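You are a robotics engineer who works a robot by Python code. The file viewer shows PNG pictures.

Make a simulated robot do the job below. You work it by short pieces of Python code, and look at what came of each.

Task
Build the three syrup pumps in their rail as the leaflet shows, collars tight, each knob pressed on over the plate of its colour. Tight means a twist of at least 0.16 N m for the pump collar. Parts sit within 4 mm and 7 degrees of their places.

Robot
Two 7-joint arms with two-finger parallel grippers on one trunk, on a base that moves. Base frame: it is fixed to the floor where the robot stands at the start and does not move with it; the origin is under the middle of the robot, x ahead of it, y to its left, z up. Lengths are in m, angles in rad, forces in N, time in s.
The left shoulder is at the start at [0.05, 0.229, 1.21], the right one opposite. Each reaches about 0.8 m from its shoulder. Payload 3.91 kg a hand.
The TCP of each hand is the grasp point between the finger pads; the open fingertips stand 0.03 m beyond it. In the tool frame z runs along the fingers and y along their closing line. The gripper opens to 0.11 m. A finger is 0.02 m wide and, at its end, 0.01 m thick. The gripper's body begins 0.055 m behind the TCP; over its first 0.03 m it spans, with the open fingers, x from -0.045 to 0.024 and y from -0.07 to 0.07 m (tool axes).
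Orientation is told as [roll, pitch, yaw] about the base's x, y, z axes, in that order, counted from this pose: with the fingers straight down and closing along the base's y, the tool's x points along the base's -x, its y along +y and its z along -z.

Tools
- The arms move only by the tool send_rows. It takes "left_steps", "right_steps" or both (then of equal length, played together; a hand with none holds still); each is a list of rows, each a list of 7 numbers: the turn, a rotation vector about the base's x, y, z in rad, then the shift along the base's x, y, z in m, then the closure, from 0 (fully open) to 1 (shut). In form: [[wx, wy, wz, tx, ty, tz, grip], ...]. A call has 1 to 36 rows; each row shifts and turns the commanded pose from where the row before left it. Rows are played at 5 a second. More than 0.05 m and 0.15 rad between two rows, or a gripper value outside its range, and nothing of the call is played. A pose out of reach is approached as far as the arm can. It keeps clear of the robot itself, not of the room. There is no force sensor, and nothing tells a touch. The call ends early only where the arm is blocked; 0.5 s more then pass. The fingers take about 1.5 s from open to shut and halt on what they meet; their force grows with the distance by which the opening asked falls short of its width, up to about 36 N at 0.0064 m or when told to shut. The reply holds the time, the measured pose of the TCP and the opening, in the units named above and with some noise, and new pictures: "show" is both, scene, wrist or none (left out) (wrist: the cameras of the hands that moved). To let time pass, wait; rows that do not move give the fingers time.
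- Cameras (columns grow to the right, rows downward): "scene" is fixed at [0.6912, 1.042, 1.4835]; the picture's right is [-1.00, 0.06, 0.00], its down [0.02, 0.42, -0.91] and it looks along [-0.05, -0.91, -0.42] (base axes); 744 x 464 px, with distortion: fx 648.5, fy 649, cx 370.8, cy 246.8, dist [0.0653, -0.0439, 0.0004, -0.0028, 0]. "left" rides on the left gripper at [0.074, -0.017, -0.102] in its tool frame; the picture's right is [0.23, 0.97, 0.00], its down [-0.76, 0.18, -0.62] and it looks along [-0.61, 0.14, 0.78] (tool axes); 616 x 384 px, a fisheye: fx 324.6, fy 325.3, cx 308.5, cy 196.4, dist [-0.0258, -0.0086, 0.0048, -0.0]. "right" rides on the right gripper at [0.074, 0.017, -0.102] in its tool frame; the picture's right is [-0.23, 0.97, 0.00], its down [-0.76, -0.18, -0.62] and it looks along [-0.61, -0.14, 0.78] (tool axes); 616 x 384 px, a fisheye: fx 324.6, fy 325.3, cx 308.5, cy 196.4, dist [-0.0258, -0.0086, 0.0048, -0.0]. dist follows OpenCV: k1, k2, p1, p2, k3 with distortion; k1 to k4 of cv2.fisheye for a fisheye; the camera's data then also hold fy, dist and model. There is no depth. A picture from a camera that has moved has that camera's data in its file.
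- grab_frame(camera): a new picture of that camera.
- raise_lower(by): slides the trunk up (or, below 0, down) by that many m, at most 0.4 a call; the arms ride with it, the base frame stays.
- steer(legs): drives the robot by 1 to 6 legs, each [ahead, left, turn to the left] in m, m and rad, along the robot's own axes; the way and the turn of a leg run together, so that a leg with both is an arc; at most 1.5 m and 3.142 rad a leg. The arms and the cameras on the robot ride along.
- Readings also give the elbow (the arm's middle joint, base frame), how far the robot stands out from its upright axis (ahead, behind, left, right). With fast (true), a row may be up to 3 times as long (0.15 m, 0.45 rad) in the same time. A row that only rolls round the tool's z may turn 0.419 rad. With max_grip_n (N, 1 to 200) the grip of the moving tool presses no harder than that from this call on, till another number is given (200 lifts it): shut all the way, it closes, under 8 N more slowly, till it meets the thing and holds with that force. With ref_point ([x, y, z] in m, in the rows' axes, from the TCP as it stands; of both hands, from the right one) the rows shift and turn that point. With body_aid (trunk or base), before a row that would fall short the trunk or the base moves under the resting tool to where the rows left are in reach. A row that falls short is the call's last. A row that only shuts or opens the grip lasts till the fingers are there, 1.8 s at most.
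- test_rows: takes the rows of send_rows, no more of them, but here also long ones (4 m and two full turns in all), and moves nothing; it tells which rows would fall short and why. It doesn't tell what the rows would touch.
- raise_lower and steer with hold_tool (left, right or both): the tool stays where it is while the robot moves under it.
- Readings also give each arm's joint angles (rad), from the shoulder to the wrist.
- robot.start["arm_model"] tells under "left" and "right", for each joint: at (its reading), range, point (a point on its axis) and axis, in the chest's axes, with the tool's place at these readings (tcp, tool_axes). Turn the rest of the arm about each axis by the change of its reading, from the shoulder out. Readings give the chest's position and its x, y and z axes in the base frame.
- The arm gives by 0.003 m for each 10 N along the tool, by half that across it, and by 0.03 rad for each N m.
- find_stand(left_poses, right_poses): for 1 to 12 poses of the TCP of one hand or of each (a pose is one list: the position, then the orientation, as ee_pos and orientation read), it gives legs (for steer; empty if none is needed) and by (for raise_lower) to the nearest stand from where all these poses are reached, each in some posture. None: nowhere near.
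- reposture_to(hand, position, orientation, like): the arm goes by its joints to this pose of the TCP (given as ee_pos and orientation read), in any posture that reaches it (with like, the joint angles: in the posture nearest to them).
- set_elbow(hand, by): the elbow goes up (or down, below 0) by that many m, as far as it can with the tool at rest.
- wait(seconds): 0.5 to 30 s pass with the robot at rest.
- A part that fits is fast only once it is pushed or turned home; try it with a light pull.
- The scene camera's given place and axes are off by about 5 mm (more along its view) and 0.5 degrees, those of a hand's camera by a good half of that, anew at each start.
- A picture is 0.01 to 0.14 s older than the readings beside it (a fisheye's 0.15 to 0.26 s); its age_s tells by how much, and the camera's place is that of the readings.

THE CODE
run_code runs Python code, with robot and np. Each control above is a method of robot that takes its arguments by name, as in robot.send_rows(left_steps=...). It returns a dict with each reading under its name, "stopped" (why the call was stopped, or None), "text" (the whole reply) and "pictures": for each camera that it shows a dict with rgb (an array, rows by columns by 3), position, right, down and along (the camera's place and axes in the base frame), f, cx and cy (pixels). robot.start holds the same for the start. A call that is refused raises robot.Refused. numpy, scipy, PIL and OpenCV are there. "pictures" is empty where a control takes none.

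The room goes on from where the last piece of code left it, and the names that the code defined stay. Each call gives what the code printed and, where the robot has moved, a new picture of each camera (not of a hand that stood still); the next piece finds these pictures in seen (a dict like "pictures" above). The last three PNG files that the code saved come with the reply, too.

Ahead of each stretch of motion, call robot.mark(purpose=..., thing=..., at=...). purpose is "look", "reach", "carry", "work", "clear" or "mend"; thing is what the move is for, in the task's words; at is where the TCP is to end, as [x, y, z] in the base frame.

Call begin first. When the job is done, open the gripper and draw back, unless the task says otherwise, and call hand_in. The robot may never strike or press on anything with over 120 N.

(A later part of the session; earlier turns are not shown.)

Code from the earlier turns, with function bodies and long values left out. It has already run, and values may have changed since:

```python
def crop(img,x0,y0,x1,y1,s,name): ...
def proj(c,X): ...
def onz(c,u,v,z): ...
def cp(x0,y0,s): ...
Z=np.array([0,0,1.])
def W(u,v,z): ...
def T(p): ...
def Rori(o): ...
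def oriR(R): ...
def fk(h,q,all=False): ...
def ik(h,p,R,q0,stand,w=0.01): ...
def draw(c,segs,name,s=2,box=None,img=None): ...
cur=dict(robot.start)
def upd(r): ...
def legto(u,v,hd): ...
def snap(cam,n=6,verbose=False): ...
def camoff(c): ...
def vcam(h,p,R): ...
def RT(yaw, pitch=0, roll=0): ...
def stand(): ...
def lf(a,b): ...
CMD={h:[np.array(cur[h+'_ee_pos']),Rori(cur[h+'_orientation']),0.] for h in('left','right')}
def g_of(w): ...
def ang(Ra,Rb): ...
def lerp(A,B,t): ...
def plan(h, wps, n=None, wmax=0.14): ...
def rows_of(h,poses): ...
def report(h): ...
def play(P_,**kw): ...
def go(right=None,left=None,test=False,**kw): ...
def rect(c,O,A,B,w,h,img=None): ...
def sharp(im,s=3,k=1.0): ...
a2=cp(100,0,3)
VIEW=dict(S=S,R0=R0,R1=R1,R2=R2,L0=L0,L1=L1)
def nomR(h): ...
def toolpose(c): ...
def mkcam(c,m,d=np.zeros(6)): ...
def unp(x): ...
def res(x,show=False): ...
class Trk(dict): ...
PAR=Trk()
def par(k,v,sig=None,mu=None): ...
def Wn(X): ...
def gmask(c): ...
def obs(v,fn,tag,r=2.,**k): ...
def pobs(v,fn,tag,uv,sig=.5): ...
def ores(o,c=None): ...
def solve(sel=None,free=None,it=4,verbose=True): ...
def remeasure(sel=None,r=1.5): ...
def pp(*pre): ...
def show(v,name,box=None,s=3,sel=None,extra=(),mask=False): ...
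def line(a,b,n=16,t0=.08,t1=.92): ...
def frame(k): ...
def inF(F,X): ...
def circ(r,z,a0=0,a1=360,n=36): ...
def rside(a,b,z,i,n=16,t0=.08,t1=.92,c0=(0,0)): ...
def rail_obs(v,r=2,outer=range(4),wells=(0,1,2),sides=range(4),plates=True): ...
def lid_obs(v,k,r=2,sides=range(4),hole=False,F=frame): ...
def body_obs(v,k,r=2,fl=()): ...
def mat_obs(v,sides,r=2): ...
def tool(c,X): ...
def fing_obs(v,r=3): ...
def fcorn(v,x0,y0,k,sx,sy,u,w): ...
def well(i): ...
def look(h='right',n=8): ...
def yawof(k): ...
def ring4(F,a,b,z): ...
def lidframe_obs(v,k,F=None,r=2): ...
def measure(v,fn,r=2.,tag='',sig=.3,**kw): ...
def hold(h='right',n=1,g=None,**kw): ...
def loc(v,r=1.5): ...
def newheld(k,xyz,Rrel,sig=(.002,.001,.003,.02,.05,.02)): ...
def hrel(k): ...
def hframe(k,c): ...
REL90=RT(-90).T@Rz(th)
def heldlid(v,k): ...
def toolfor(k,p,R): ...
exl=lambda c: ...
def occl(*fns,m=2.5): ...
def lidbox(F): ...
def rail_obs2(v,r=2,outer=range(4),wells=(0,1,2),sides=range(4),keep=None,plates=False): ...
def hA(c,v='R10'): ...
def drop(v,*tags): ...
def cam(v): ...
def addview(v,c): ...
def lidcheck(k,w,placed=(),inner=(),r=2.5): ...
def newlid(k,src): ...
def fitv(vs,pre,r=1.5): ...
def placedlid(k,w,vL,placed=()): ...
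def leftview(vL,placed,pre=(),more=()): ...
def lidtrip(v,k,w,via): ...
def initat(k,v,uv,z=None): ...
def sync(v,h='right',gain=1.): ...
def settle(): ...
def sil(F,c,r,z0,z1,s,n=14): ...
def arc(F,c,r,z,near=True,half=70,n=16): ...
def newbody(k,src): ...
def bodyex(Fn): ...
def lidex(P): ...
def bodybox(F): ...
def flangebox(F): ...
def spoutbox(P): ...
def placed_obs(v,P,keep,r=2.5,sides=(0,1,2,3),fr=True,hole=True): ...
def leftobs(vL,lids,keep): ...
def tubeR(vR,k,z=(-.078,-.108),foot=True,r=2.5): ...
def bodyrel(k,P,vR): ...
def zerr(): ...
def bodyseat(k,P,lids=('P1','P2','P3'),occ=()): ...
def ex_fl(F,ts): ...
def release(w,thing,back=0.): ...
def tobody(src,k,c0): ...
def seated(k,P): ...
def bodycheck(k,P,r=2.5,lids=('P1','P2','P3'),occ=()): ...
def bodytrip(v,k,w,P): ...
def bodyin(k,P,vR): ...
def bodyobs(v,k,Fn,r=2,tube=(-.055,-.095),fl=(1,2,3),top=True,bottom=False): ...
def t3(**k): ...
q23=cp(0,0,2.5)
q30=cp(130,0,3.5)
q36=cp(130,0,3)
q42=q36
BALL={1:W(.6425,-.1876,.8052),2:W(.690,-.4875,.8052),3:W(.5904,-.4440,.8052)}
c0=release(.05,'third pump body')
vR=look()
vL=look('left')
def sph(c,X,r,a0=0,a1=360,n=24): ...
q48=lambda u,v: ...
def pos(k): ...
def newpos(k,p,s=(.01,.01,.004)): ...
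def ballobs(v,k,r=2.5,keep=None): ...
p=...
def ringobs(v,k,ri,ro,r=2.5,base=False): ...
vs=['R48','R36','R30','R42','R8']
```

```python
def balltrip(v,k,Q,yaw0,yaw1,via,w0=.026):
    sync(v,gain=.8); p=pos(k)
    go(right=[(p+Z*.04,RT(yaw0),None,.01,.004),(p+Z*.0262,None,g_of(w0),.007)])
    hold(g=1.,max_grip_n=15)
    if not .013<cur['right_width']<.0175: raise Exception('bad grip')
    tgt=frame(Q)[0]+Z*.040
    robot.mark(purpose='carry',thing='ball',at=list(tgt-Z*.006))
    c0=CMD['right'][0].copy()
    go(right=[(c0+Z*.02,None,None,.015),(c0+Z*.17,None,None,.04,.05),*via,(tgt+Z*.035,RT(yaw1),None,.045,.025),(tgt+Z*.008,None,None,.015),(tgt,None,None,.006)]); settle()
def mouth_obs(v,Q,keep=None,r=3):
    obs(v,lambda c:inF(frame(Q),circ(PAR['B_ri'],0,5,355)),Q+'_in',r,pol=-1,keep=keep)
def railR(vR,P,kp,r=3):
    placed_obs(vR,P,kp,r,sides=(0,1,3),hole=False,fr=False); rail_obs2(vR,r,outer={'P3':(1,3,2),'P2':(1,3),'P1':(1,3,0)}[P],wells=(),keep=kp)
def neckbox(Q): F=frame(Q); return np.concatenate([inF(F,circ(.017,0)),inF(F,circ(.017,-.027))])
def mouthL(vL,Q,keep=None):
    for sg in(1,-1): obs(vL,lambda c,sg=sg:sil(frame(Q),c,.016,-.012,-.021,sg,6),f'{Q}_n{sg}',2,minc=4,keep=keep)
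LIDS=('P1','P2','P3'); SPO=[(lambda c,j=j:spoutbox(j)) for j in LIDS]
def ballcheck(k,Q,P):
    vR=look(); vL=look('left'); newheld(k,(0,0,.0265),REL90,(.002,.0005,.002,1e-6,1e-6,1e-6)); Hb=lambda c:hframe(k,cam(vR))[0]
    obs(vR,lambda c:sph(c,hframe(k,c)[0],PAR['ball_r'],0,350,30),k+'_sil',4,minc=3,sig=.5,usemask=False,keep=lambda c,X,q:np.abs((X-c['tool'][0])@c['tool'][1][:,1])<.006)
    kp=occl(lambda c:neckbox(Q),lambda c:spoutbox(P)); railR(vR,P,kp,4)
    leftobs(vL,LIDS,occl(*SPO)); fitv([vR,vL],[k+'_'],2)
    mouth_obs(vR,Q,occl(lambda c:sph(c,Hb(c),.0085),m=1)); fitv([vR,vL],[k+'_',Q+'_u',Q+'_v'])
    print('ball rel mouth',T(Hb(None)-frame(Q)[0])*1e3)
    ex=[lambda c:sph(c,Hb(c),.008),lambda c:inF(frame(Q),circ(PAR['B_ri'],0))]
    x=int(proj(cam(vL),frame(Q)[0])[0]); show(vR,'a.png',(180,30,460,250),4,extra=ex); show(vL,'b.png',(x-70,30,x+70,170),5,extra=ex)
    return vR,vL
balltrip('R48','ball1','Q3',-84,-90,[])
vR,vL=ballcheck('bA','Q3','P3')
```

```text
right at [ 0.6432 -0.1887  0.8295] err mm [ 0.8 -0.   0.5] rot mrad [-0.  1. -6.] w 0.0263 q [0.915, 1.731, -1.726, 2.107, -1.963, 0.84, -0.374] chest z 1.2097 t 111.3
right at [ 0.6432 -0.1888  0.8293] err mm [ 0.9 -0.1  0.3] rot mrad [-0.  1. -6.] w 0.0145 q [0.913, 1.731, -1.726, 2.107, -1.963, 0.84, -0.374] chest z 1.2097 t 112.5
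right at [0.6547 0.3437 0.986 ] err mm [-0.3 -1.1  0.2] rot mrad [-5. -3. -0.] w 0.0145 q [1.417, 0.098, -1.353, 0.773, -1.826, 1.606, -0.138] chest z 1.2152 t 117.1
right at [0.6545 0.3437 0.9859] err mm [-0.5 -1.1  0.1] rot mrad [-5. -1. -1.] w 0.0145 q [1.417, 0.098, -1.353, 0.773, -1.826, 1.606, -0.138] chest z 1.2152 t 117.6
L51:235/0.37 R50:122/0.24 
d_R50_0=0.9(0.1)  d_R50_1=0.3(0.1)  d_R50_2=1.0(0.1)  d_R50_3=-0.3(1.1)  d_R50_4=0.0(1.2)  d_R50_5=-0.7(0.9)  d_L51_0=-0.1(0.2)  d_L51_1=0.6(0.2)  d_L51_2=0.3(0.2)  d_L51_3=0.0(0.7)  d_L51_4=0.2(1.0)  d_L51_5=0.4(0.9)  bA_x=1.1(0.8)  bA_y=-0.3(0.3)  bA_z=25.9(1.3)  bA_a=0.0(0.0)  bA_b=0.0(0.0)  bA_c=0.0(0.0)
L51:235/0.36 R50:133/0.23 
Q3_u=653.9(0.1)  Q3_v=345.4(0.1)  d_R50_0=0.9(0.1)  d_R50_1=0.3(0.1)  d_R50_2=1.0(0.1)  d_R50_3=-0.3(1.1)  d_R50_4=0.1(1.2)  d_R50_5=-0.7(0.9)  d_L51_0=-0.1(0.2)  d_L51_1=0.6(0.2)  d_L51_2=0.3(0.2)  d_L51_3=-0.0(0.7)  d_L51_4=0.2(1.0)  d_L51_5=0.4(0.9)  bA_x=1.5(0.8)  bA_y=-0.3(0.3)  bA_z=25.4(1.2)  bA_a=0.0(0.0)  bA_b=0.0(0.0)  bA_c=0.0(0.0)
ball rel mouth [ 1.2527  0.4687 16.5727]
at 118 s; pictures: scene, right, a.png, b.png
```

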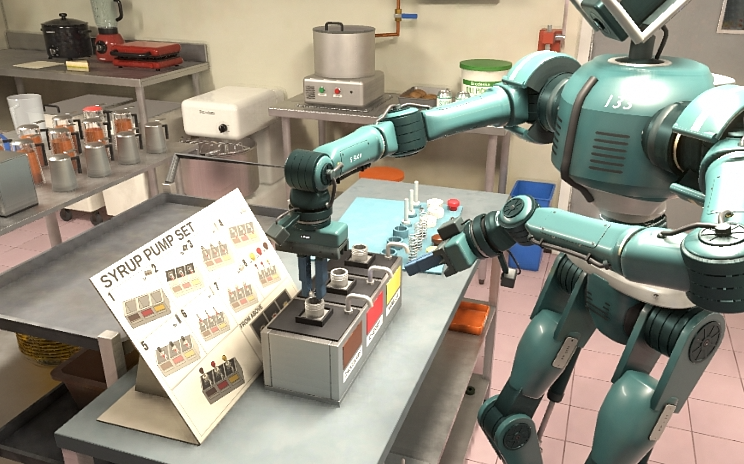

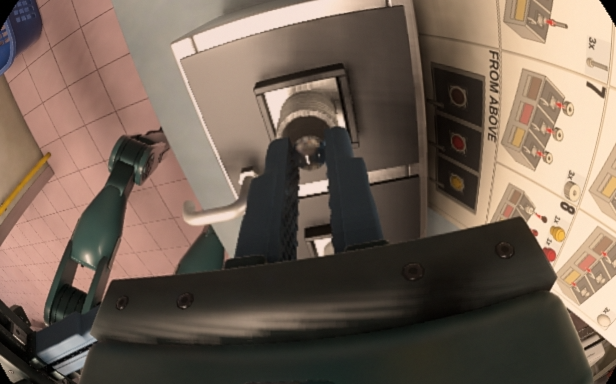

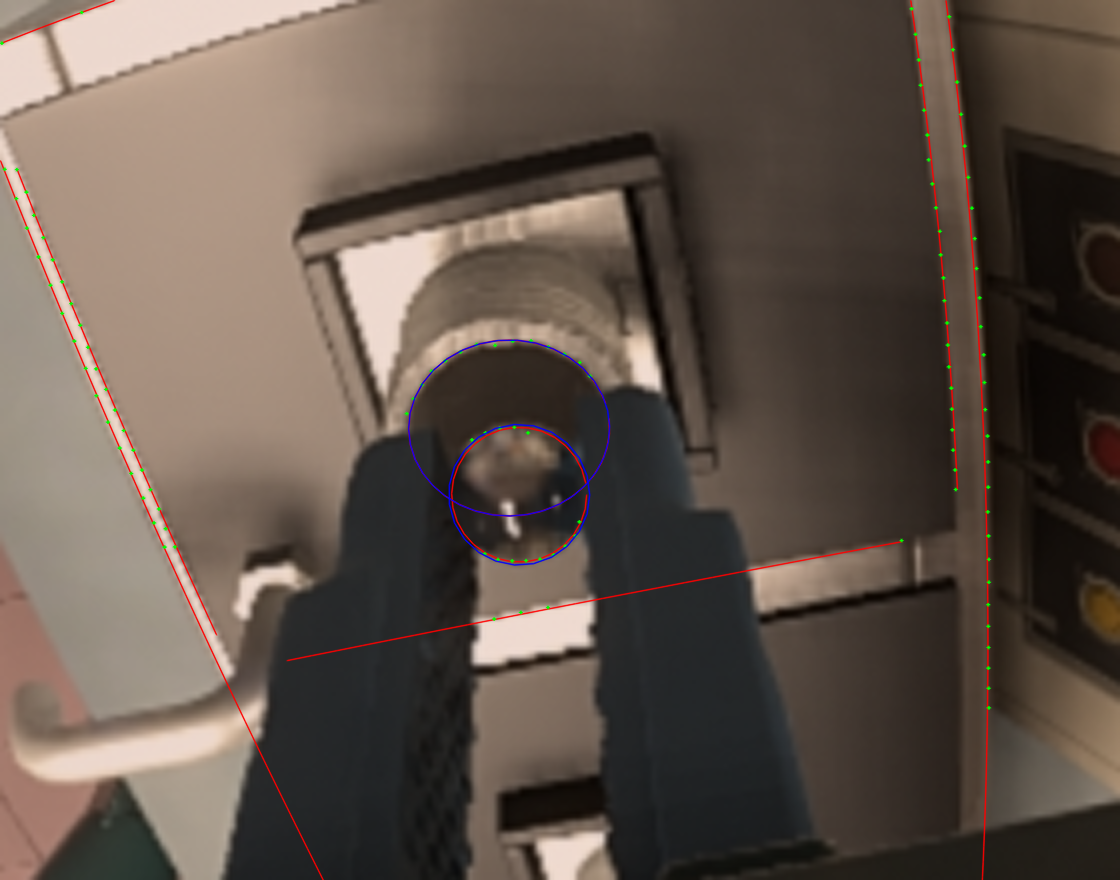

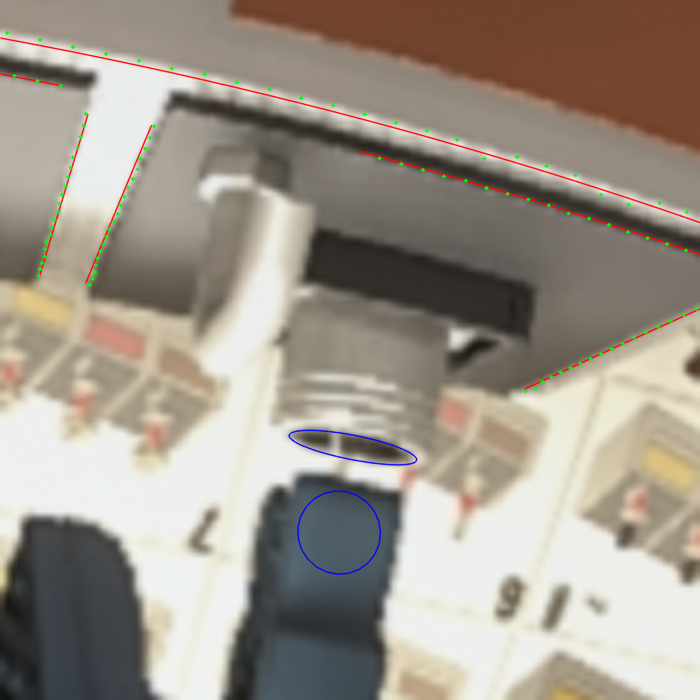

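```python
def balldrop(k,Q,vR):
    sync(vR,gain=.8); p,R=CMD['right'][:2]; t=hrel(k)[0]
    go(right=[(frame(Q)[0]-R@np.array([t[0],t[1],0])+Z*.0335,None,None,.004)])
    c0=release(.027,'ball'); upd(robot.wait(seconds=.5))
    c=snap('right',3); crop(c['rgb'],180,30,460,250,2,'c.png')
    return c0
def toball(k,p,yaw,c0,via=(),w=.028):
    robot.mark(purpose='reach',thing='ball',at=list(p+Z*.026))
    go(right=[(c0+Z*.04,None,None,.025,.02),*via,(p+Z*.16,RT(yaw),g_of(w),.045,.035),(p+Z*.062,None,None,.025)]); settle()
    vR=look(); newpos(k,T(p),(.01,.01,.0005)); show(vR,'a.png',(200,30,420,220),5,extra=[lambda c:sph(c,p,.008)]); return vR
c0=balldrop('bA','Q3',vR)
vR=toball('ball3',W(.5904,-.4460,.803),-84,c0)
```

```text
right at [0.6528 0.3438 0.9776] err mm [-1.3 -0.1 -1.7] rot mrad [-0. -2. -0.] w 0.0145 q [1.403, 0.098, -1.358, 0.775, -1.831, 1.592, -0.136] chest z 1.2152 t 118.7
right at [0.653  0.3437 0.9776] err mm [-1.2 -0.2 -1.7] rot mrad [-0. -0. -0.] w 0.0267 q [1.403, 0.099, -1.358, 0.775, -1.831, 1.592, -0.136] chest z 1.2152 t 119.2
right at [ 0.5916 -0.4454  0.8645] err mm [ 1.2  0.6 -0.5] rot mrad [ 2. -3. -1.] w 0.0277 q [1.107, 2.314, -2.112, 1.854, -1.431, 0.644, -1.52] chest z 1.2138 t 125.0
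right at [ 0.5919 -0.4451  0.8646] err mm [ 1.5  0.9 -0.4] rot mrad [ 2. -3. -1.] w 0.0277 q [1.107, 2.314, -2.11, 1.855, -1.431, 0.644, -1.518] chest z 1.2138 t 125.5
at 125 s; pictures: scene, right, c.png, a.png
```

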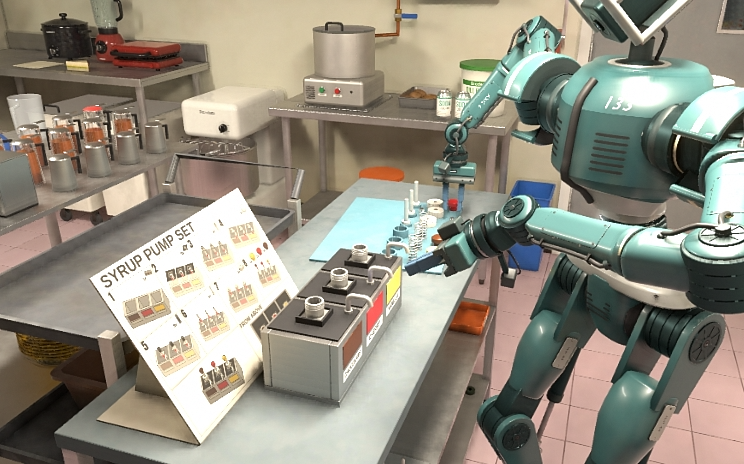

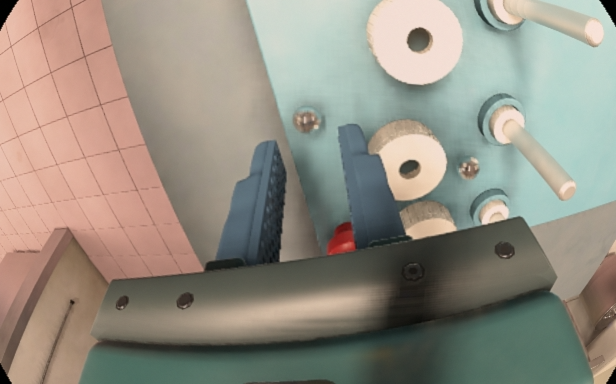

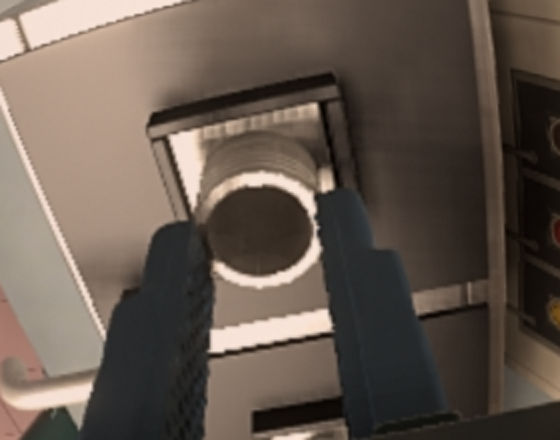

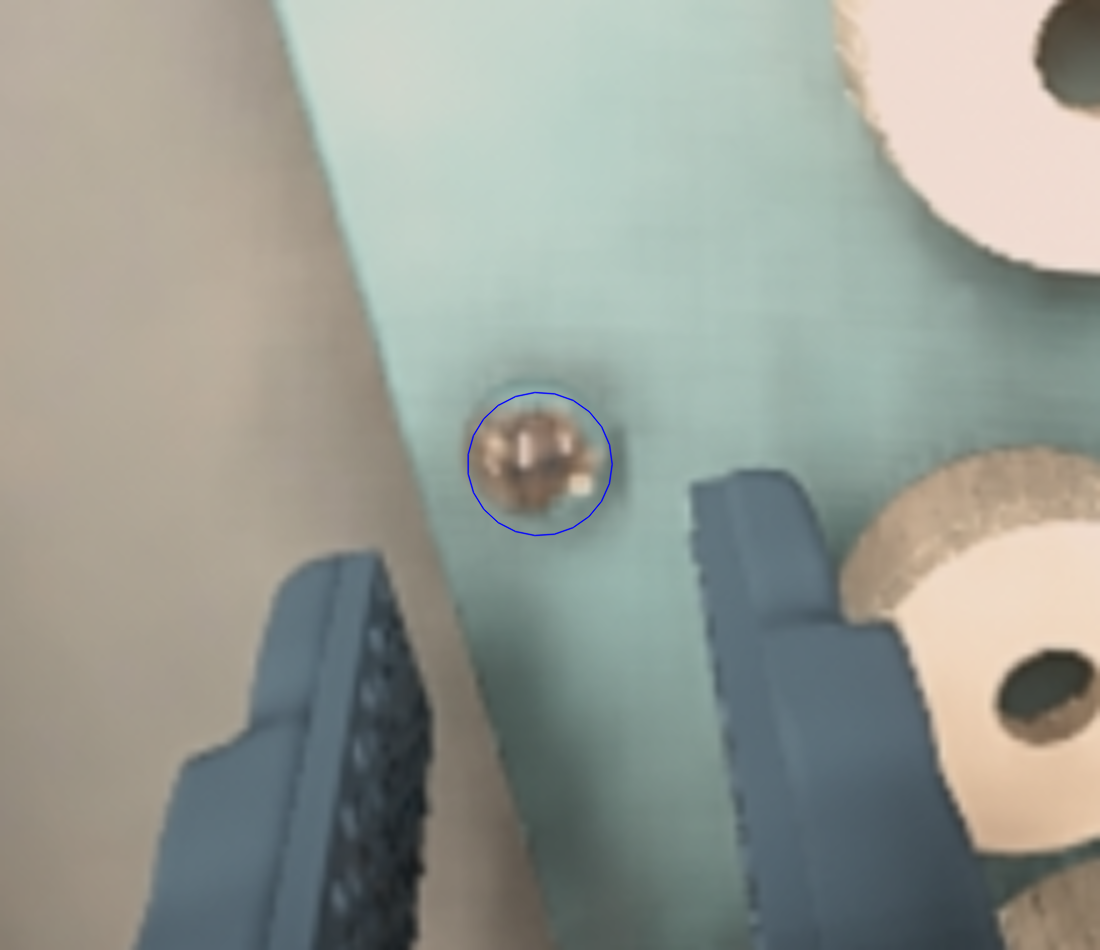

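```python
V52=vR
ballobs(vR,'ball3',3); fitv([vR],['ball3_u','ball3_v'])
balltrip(vR,'ball3','Q2',-84,-90,[])
vR,vL=ballcheck('bB','Q2','P2')
```

```text
R52:26/0.41 
d_R52_0=0.0(0.8)  d_R52_1=-0.0(0.8)  d_R52_2=0.3(0.8)  d_R52_3=-0.0(1.2)  d_R52_4=0.0(1.2)  d_R52_5=0.0(1.2)  ball3_u=589.9(0.8)  ball3_v=-444.9(0.9)
right at [ 0.5895 -0.4451  0.829 ] err mm [-0.4 -0.2 -0.2] rot mrad [ 2. -3. -1.] w 0.0261 q [1.159, 2.22, -2.239, 1.787, -1.452, 0.55, -1.489] chest z 1.2138 t 127.2
right at [ 0.5894 -0.4453  0.829 ] err mm [-0.6 -0.4 -0.2] rot mrad [ 2. -1. -1.] w 0.0146 q [1.159, 2.22, -2.239, 1.789, -1.452, 0.55, -1.489] chest z 1.2138 t 128.4
t: 133.1
left_ee_pos: [0.5528, 0.0714, 1.0154]
left_orientation: [0.006, -0.995, -0.501]
left_width: 0.0033
left_joint angles: [1.37, 0.714, -1.696, 2.169, -2.651, 0.719, -2.119]
left_elbow: [0.2608, 0.4045, 1.1626]
right_ee_pos: [0.6735, -0.0731, 1.0196]
right_orientation: [0.006, 0.003, -1.955]
right_width: 0.0146
right_joint angles: [-1.161, 2.564, 0.965, 1.627, -1.232, 1.203, 0.08]
right_elbow: [0.5697, -0.3369, 1.3069]
right hand out of reach, approached as far as the arm can: row 20 (row 20: joint 1, 2 at its end (1 is at the shoulder); short by 0.011 m and 0.0 rad)
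right joints allow a turn about the tool's z of: [2.793, -2.967]
trunk travel left (down, up): [-0.432, 0.071]
robot x, y, heading: [0.1447, -0.0943, 0.389]
stands out: [0.585, 0.295, 0.478, 0.459]
chest position: [0.1458, -0.093, 1.2139]
chest axes: [[0.9267, 0.3759, 0.0005], [-0.3759, 0.9267, 0.0002], [-0.0004, -0.0004, 1.0]]
right at [0.6502 0.1902 1.0196] err mm [ -5.1 -38.9  33.3] rot mrad [ 3. -6.  8.] w 0.0146 q [-1.161, 2.564, 0.965, 1.627, -1.232, 1.203, 0.08] chest z 1.2139 t 133.1
right at [0.6504 0.1903 1.0193] err mm [ -4.9 -38.8  33. ] rot mrad [ 1. -6. 10.] w 0.0146 q [-1.159, 2.562, 0.963, 1.628, -1.232, 1.201, 0.08] chest z 1.2138 t 133.6
L54:236/0.32 R53:117/0.17 
d_R53_0=0.3(0.2)  d_R53_1=-0.6(0.2)  d_R53_2=0.8(0.2)  d_R53_3=-0.3(1.1)  d_R53_4=-0.1(1.2)  d_R53_5=-0.7(0.9)  d_L54_0=-0.1(0.2)  d_L54_1=0.6(0.2)  d_L54_2=0.0(0.2)  d_L54_3=0.1(0.7)  d_L54_4=0.2(1.0)  d_L54_5=0.2(0.9)  bB_x=1.4(0.7)  bB_y=-0.2(0.3)  bB_z=25.0(1.4)  bB_a=0.0(0.0)  bB_b=0.0(0.0)  bB_c=0.0(0.0)
L54:236/0.32 R53:153/0.18 
Q2_u=655.6(0.1)  Q2_v=228.7(0.2)  d_R53_0=0.3(0.2)  d_R53_1=-0.6(0.2)  d_R53_2=0.8(0.2)  d_R53_3=-0.3(1.1)  d_R53_4=-0.1(1.2)  d_R53_5=-0.7(0.9)  d_L54_0=-0.1(0.2)  d_L54_1=0.6(0.2)  d_L54_2=0.0(0.2)  d_L54_3=0.1(0.7)  d_L54_4=0.2(1.0)  d_L54_5=0.2(0.9)  bB_x=0.9(0.7)  bB_y=-0.3(0.3)  bB_z=26.0(1.4)  bB_a=0.0(0.0)  bB_b=0.0(0.0)  bB_c=0.0(0.0)
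ball rel mouth [ -4.9532 -38.2204  47.58  ]
at 134 s; pictures: scene, right, a.png, b.png
```

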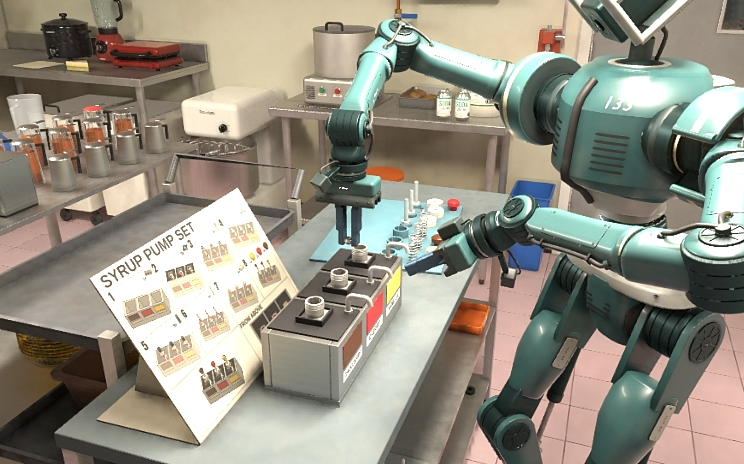

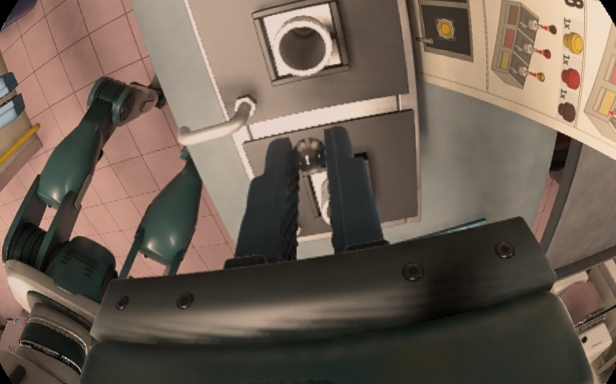

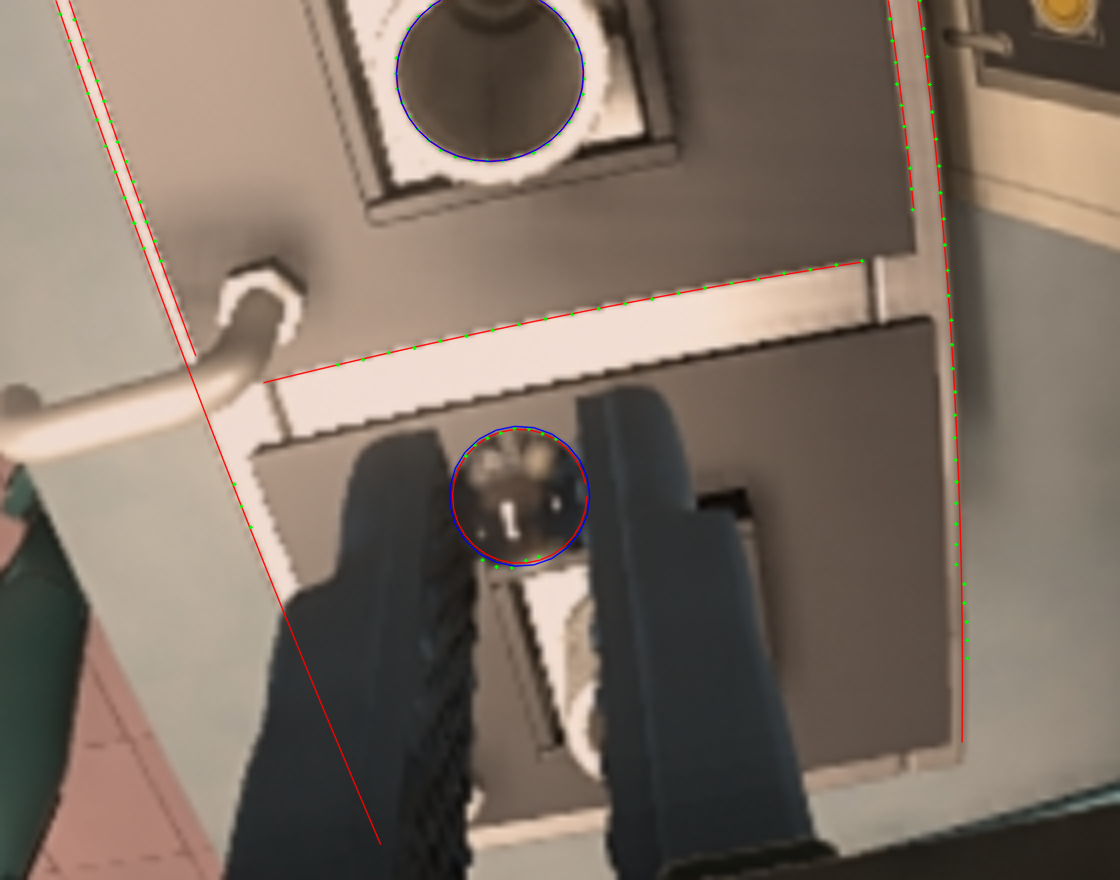

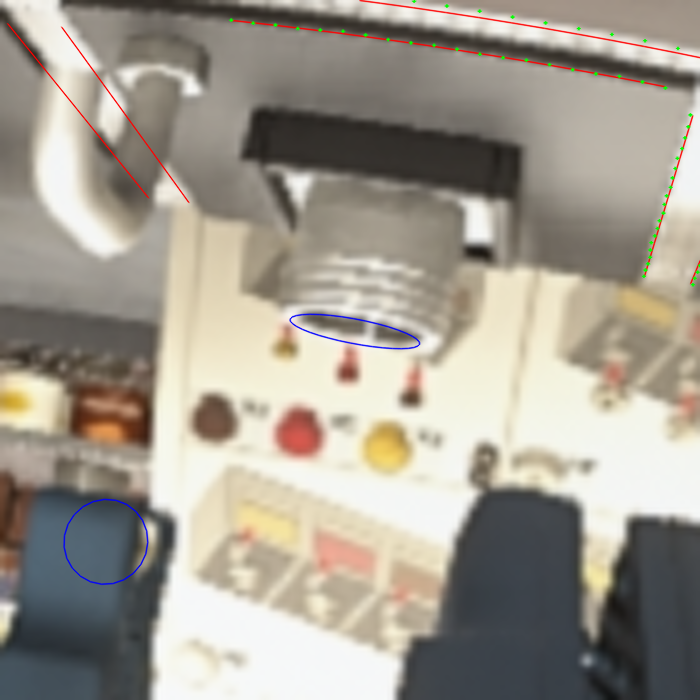

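```python
sync(vR)
tgt=frame('Q1')[0]+Z*.042
mv=[(tgt+Z*.026,RT(-90),None,.03,.015),(tgt+Z*.008,None,None,.012),(tgt,None,None,.006)]
go(right=mv,test=True)
robot.mark(purpose='carry',thing='ball',at=list(tgt-Z*.008))
go(right=mv); settle()
vR,vL=ballcheck('bB','Q1','P1')
```

```text
right 7 every row is in reach
right at [0.6559 0.1128 0.9869] err mm [ 0.3 -1.  -1.5] rot mrad [-3.  3.  0.] w 0.0146 q [-1.079, 2.372, 0.801, 1.854, -1.318, 1.1, 0.093] chest z 1.2123 t 135.4
right at [0.6558 0.1127 0.9869] err mm [ 0.2 -1.1 -1.5] rot mrad [-3.  4.  0.] w 0.0146 q [-1.079, 2.372, 0.801, 1.854, -1.318, 1.1, 0.093] chest z 1.2122 t 135.9
L56:236/0.36 R55:68/0.27 
bB_x=0.7(0.8)  bB_y=-0.0(0.3)  bB_z=25.9(1.3)  bB_a=0.0(0.0)  bB_b=0.0(0.0)  bB_c=0.0(0.0)  d_R55_0=0.9(0.2)  d_R55_1=1.4(0.2)  d_R55_2=-0.0(0.2)  d_R55_3=0.2(1.1)  d_R55_4=-0.5(1.2)  d_R55_5=0.1(1.1)  d_L56_0=-0.2(0.2)  d_L56_1=0.5(0.2)  d_L56_2=0.2(0.2)  d_L56_3=-0.3(0.7)  d_L56_4=0.6(1.0)  d_L56_5=0.1(0.9)
L56:236/0.36 R55:76/0.22 
Q1_u=658.2(0.2)  Q1_v=113.3(0.2)  bB_x=0.7(0.8)  bB_y=0.1(0.3)  bB_z=26.0(1.3)  bB_a=0.0(0.0)  bB_b=0.0(0.0)  bB_c=0.0(0.0)  d_R55_0=0.9(0.2)  d_R55_1=1.5(0.2)  d_R55_2=-0.1(0.2)  d_R55_3=0.3(1.1)  d_R55_4=-0.2(1.2)  d_R55_5=0.5(1.1)  d_L56_0=-0.2(0.2)  d_L56_1=0.5(0.2)  d_L56_2=0.2(0.2)  d_L56_3=-0.3(0.7)  d_L56_4=0.6(1.0)  d_L56_5=0.1(0.9)
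ball rel mouth [-2.4889  1.9213 14.0956]
at 136 s; pictures: scene, right, a.png, b.png
```

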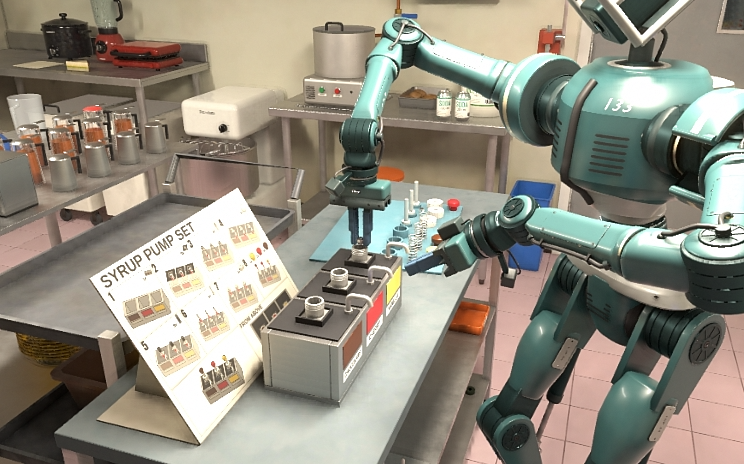

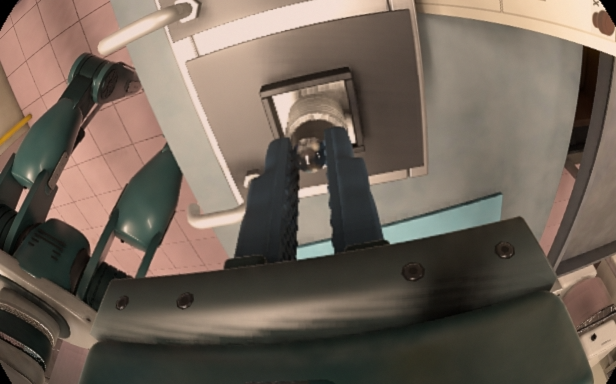

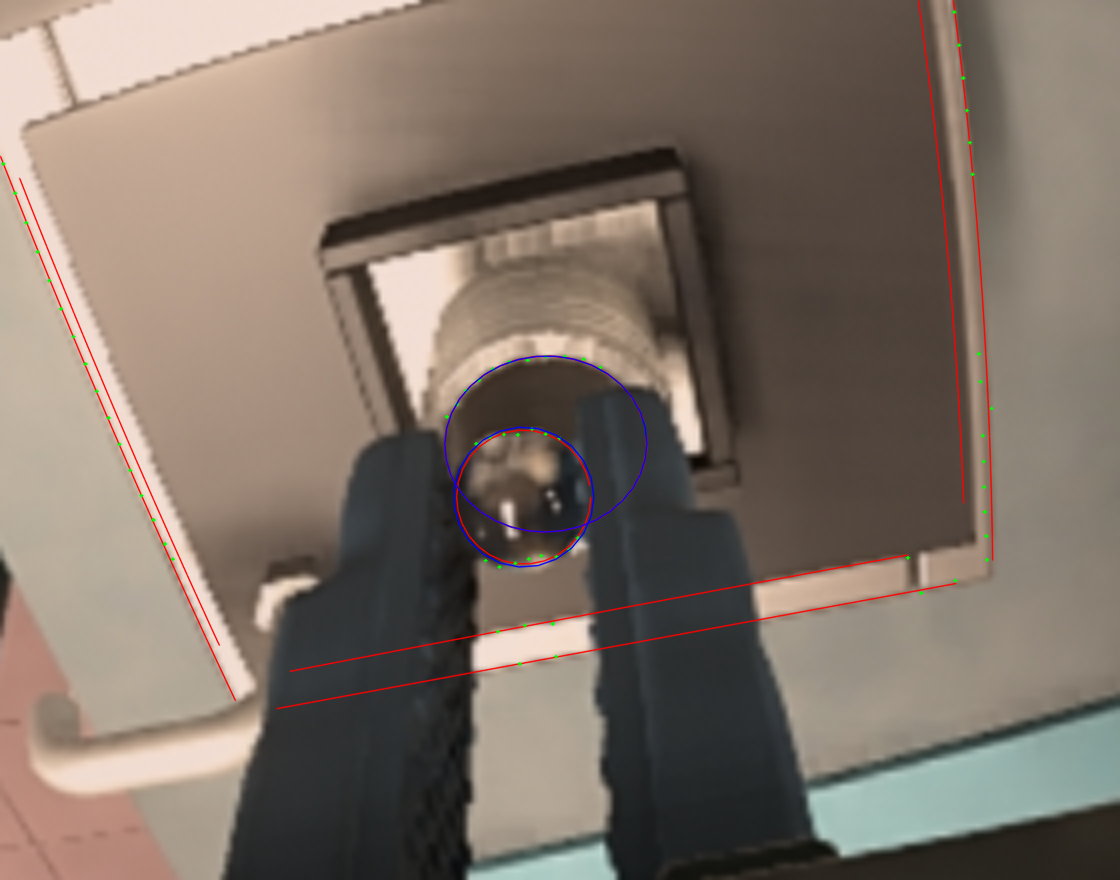

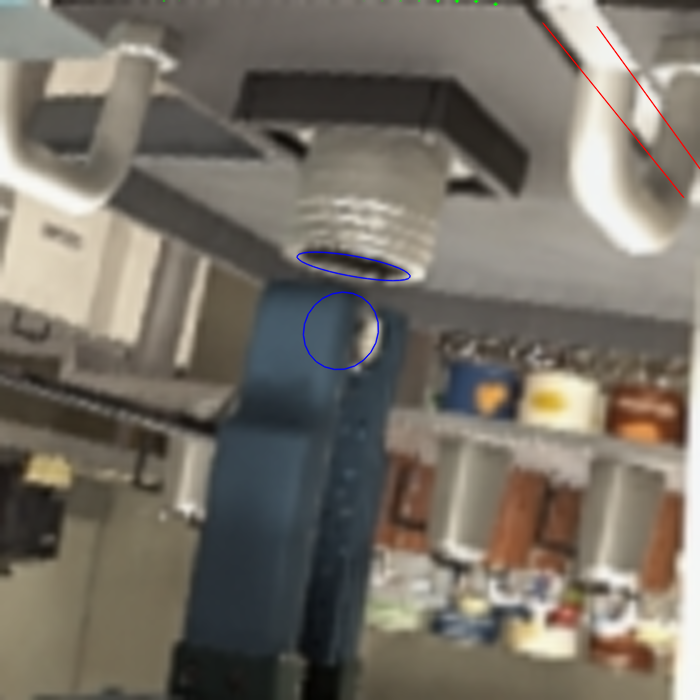

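```python
c0=balldrop('bB','Q1',vR)
v=V52
for k,p in dict(col1=(.6487,-.402,.8145),col2=(.6453,-.4745,.8145),col3=(.6638,-.540,.8145),pl1=(.7055,-.379,.873),pl2=(.7145,-.4545,.873),pl3=(.722,-.530,.873)).items(): newpos(k,p)
newpos('ball2',T(onz(cam(v),468.5,168,.803)),(.01,.01,.0005)); print(T(pos('ball2')))
print('col1',t3(**{v:(419.5,40),'R42':q42(419,560),'R23':q23(35,220)}))
print('col2',t3(**{v:(409.5,169),'R42':q42(453,724),'R23':q23(121,433)}))
print('pl1 top',t3(**{v:(592,32),'R42':q42(603,606)}))
print('pl2 top',t3(**{v:(567,190),'R23':q23(118,482)}))
print('pl1 base',t3(**{v:(509,4),'R23':q23(146,64),'R16':(152,211)}))
print('pl2 base',t3(**{v:(511,127),'R23':q23(252,323),'R42':q42(634,657)}))
print('pl3 base',t3(**{v:(493,217),'R23':q23(381,547)}))
crop(VIEW[v]['rgb'],350,0,616,250,5,'a.png')
```

```text
right at [0.6596 0.1125 0.9796] err mm [ 1.4 -0.1 -0.3] rot mrad [-1.  1. -0.] w 0.0146 q [-1.093, 2.37, 0.792, 1.845, -1.326, 1.086, 0.084] chest z 1.2123 t 136.8
right at [0.6596 0.1126 0.9795] err mm [ 1.5  0.  -0.4] rot mrad [-1.  1. -0.] w 0.0266 q [-1.093, 2.37, 0.792, 1.843, -1.326, 1.086, 0.084] chest z 1.2123 t 137.3
[ 0.6924 -0.488   0.803 ]
col1 (array([ 0.6496, -0.4012,  0.8148]), 1.0)
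col2 (array([ 0.6461, -0.4739,  0.8162]), 2.1)
pl1 top (array([ 0.7051, -0.3787,  0.8739]), 0.1)
pl2 top (array([ 0.7144, -0.4547,  0.8736]), 0.1)
pl1 base (array([ 0.7052, -0.379 ,  0.8091]), 1.8)
pl2 base (array([ 0.7139, -0.4536,  0.8118]), 0.9)
pl3 base (array([ 0.7199, -0.5304,  0.8096]), 0.1)
at 138 s; pictures: scene, right, c.png, a.png
```

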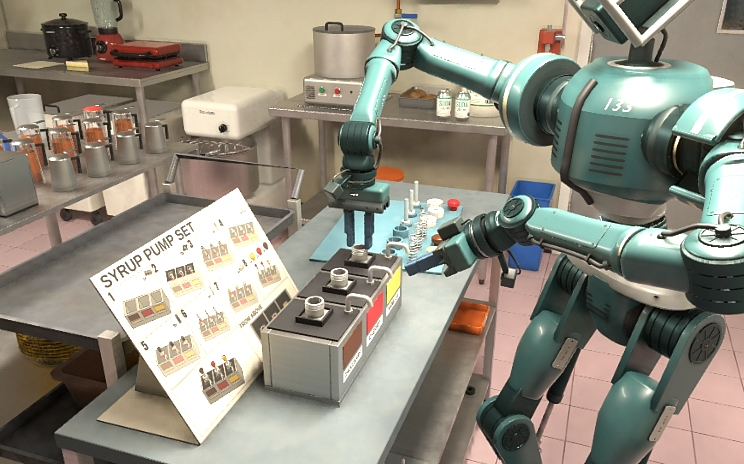

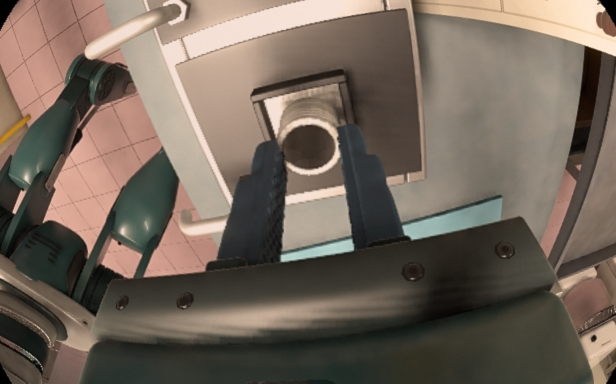

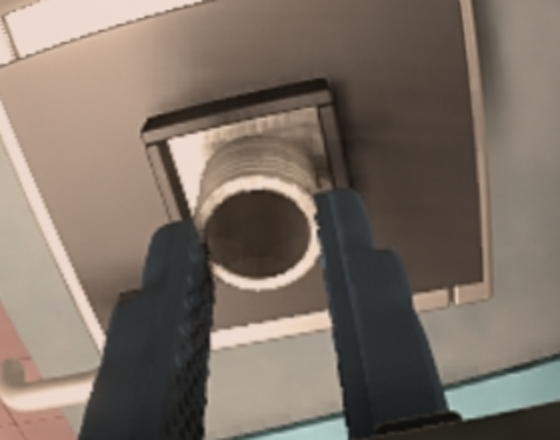

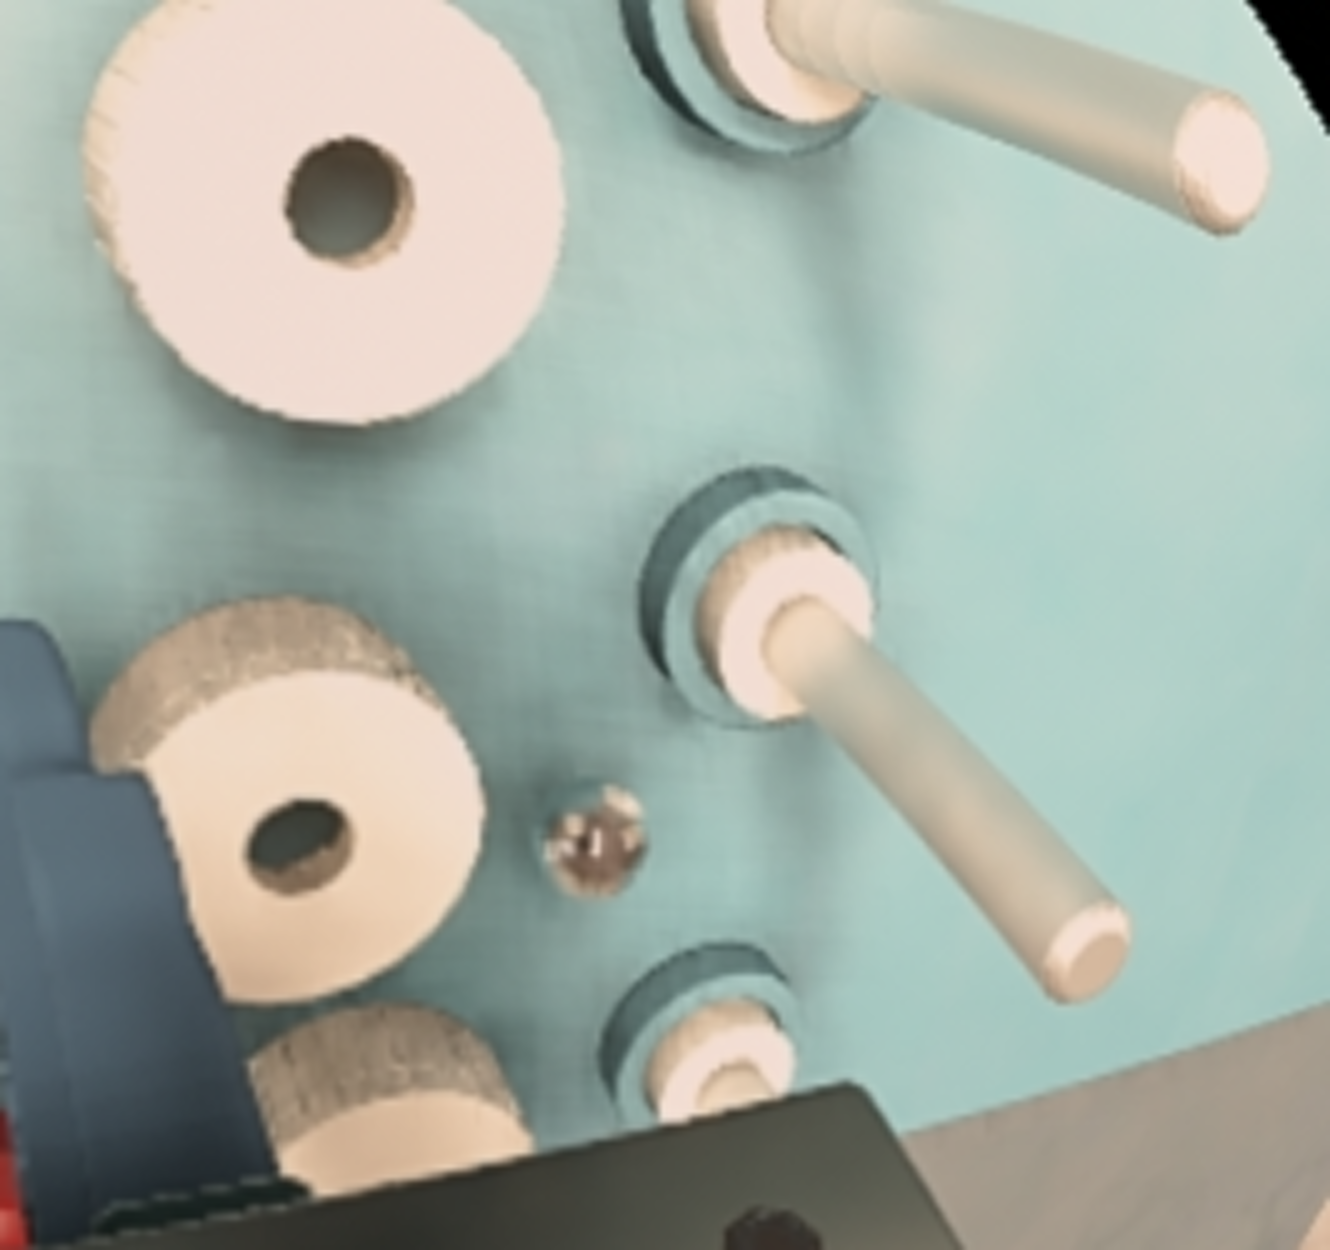

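```python
def rtest(wps,h='right'):
    p=plan(h,wps); rows=rows_of(h,p)
    return robot.test_rows(**{h+'_steps':rows[:36]})['text'],len(rows)
_go=go
def go(right=None,left=None,test=False,**kw):
    if right and not test:
        t,n=rtest(right)
        if 'every row is in reach' not in t: raise Exception(t)
    return _go(right=right,left=left,test=test,**kw)
p=W(.692,-.488,.803)
vR=toball('ball2',p,-160,c0,w=.026)
```

```text
right at [ 0.6919 -0.4887  0.8639] err mm [-0.1 -0.7 -1.1] rot mrad [-1. -1.  2.] w 0.0266 q [-0.86, 0.696, 1.18, 1.412, -2.107, 1.587, -0.503] chest z 1.2118 t 142.2
right at [ 0.692  -0.4886  0.8643] err mm [ 0.  -0.6 -0.7] rot mrad [-2. -3.  0.] w 0.0266 q [-0.86, 0.696, 1.182, 1.414, -2.107, 1.587, -0.501] chest z 1.2118 t 142.7
at 143 s; pictures: scene, right, a.png
```

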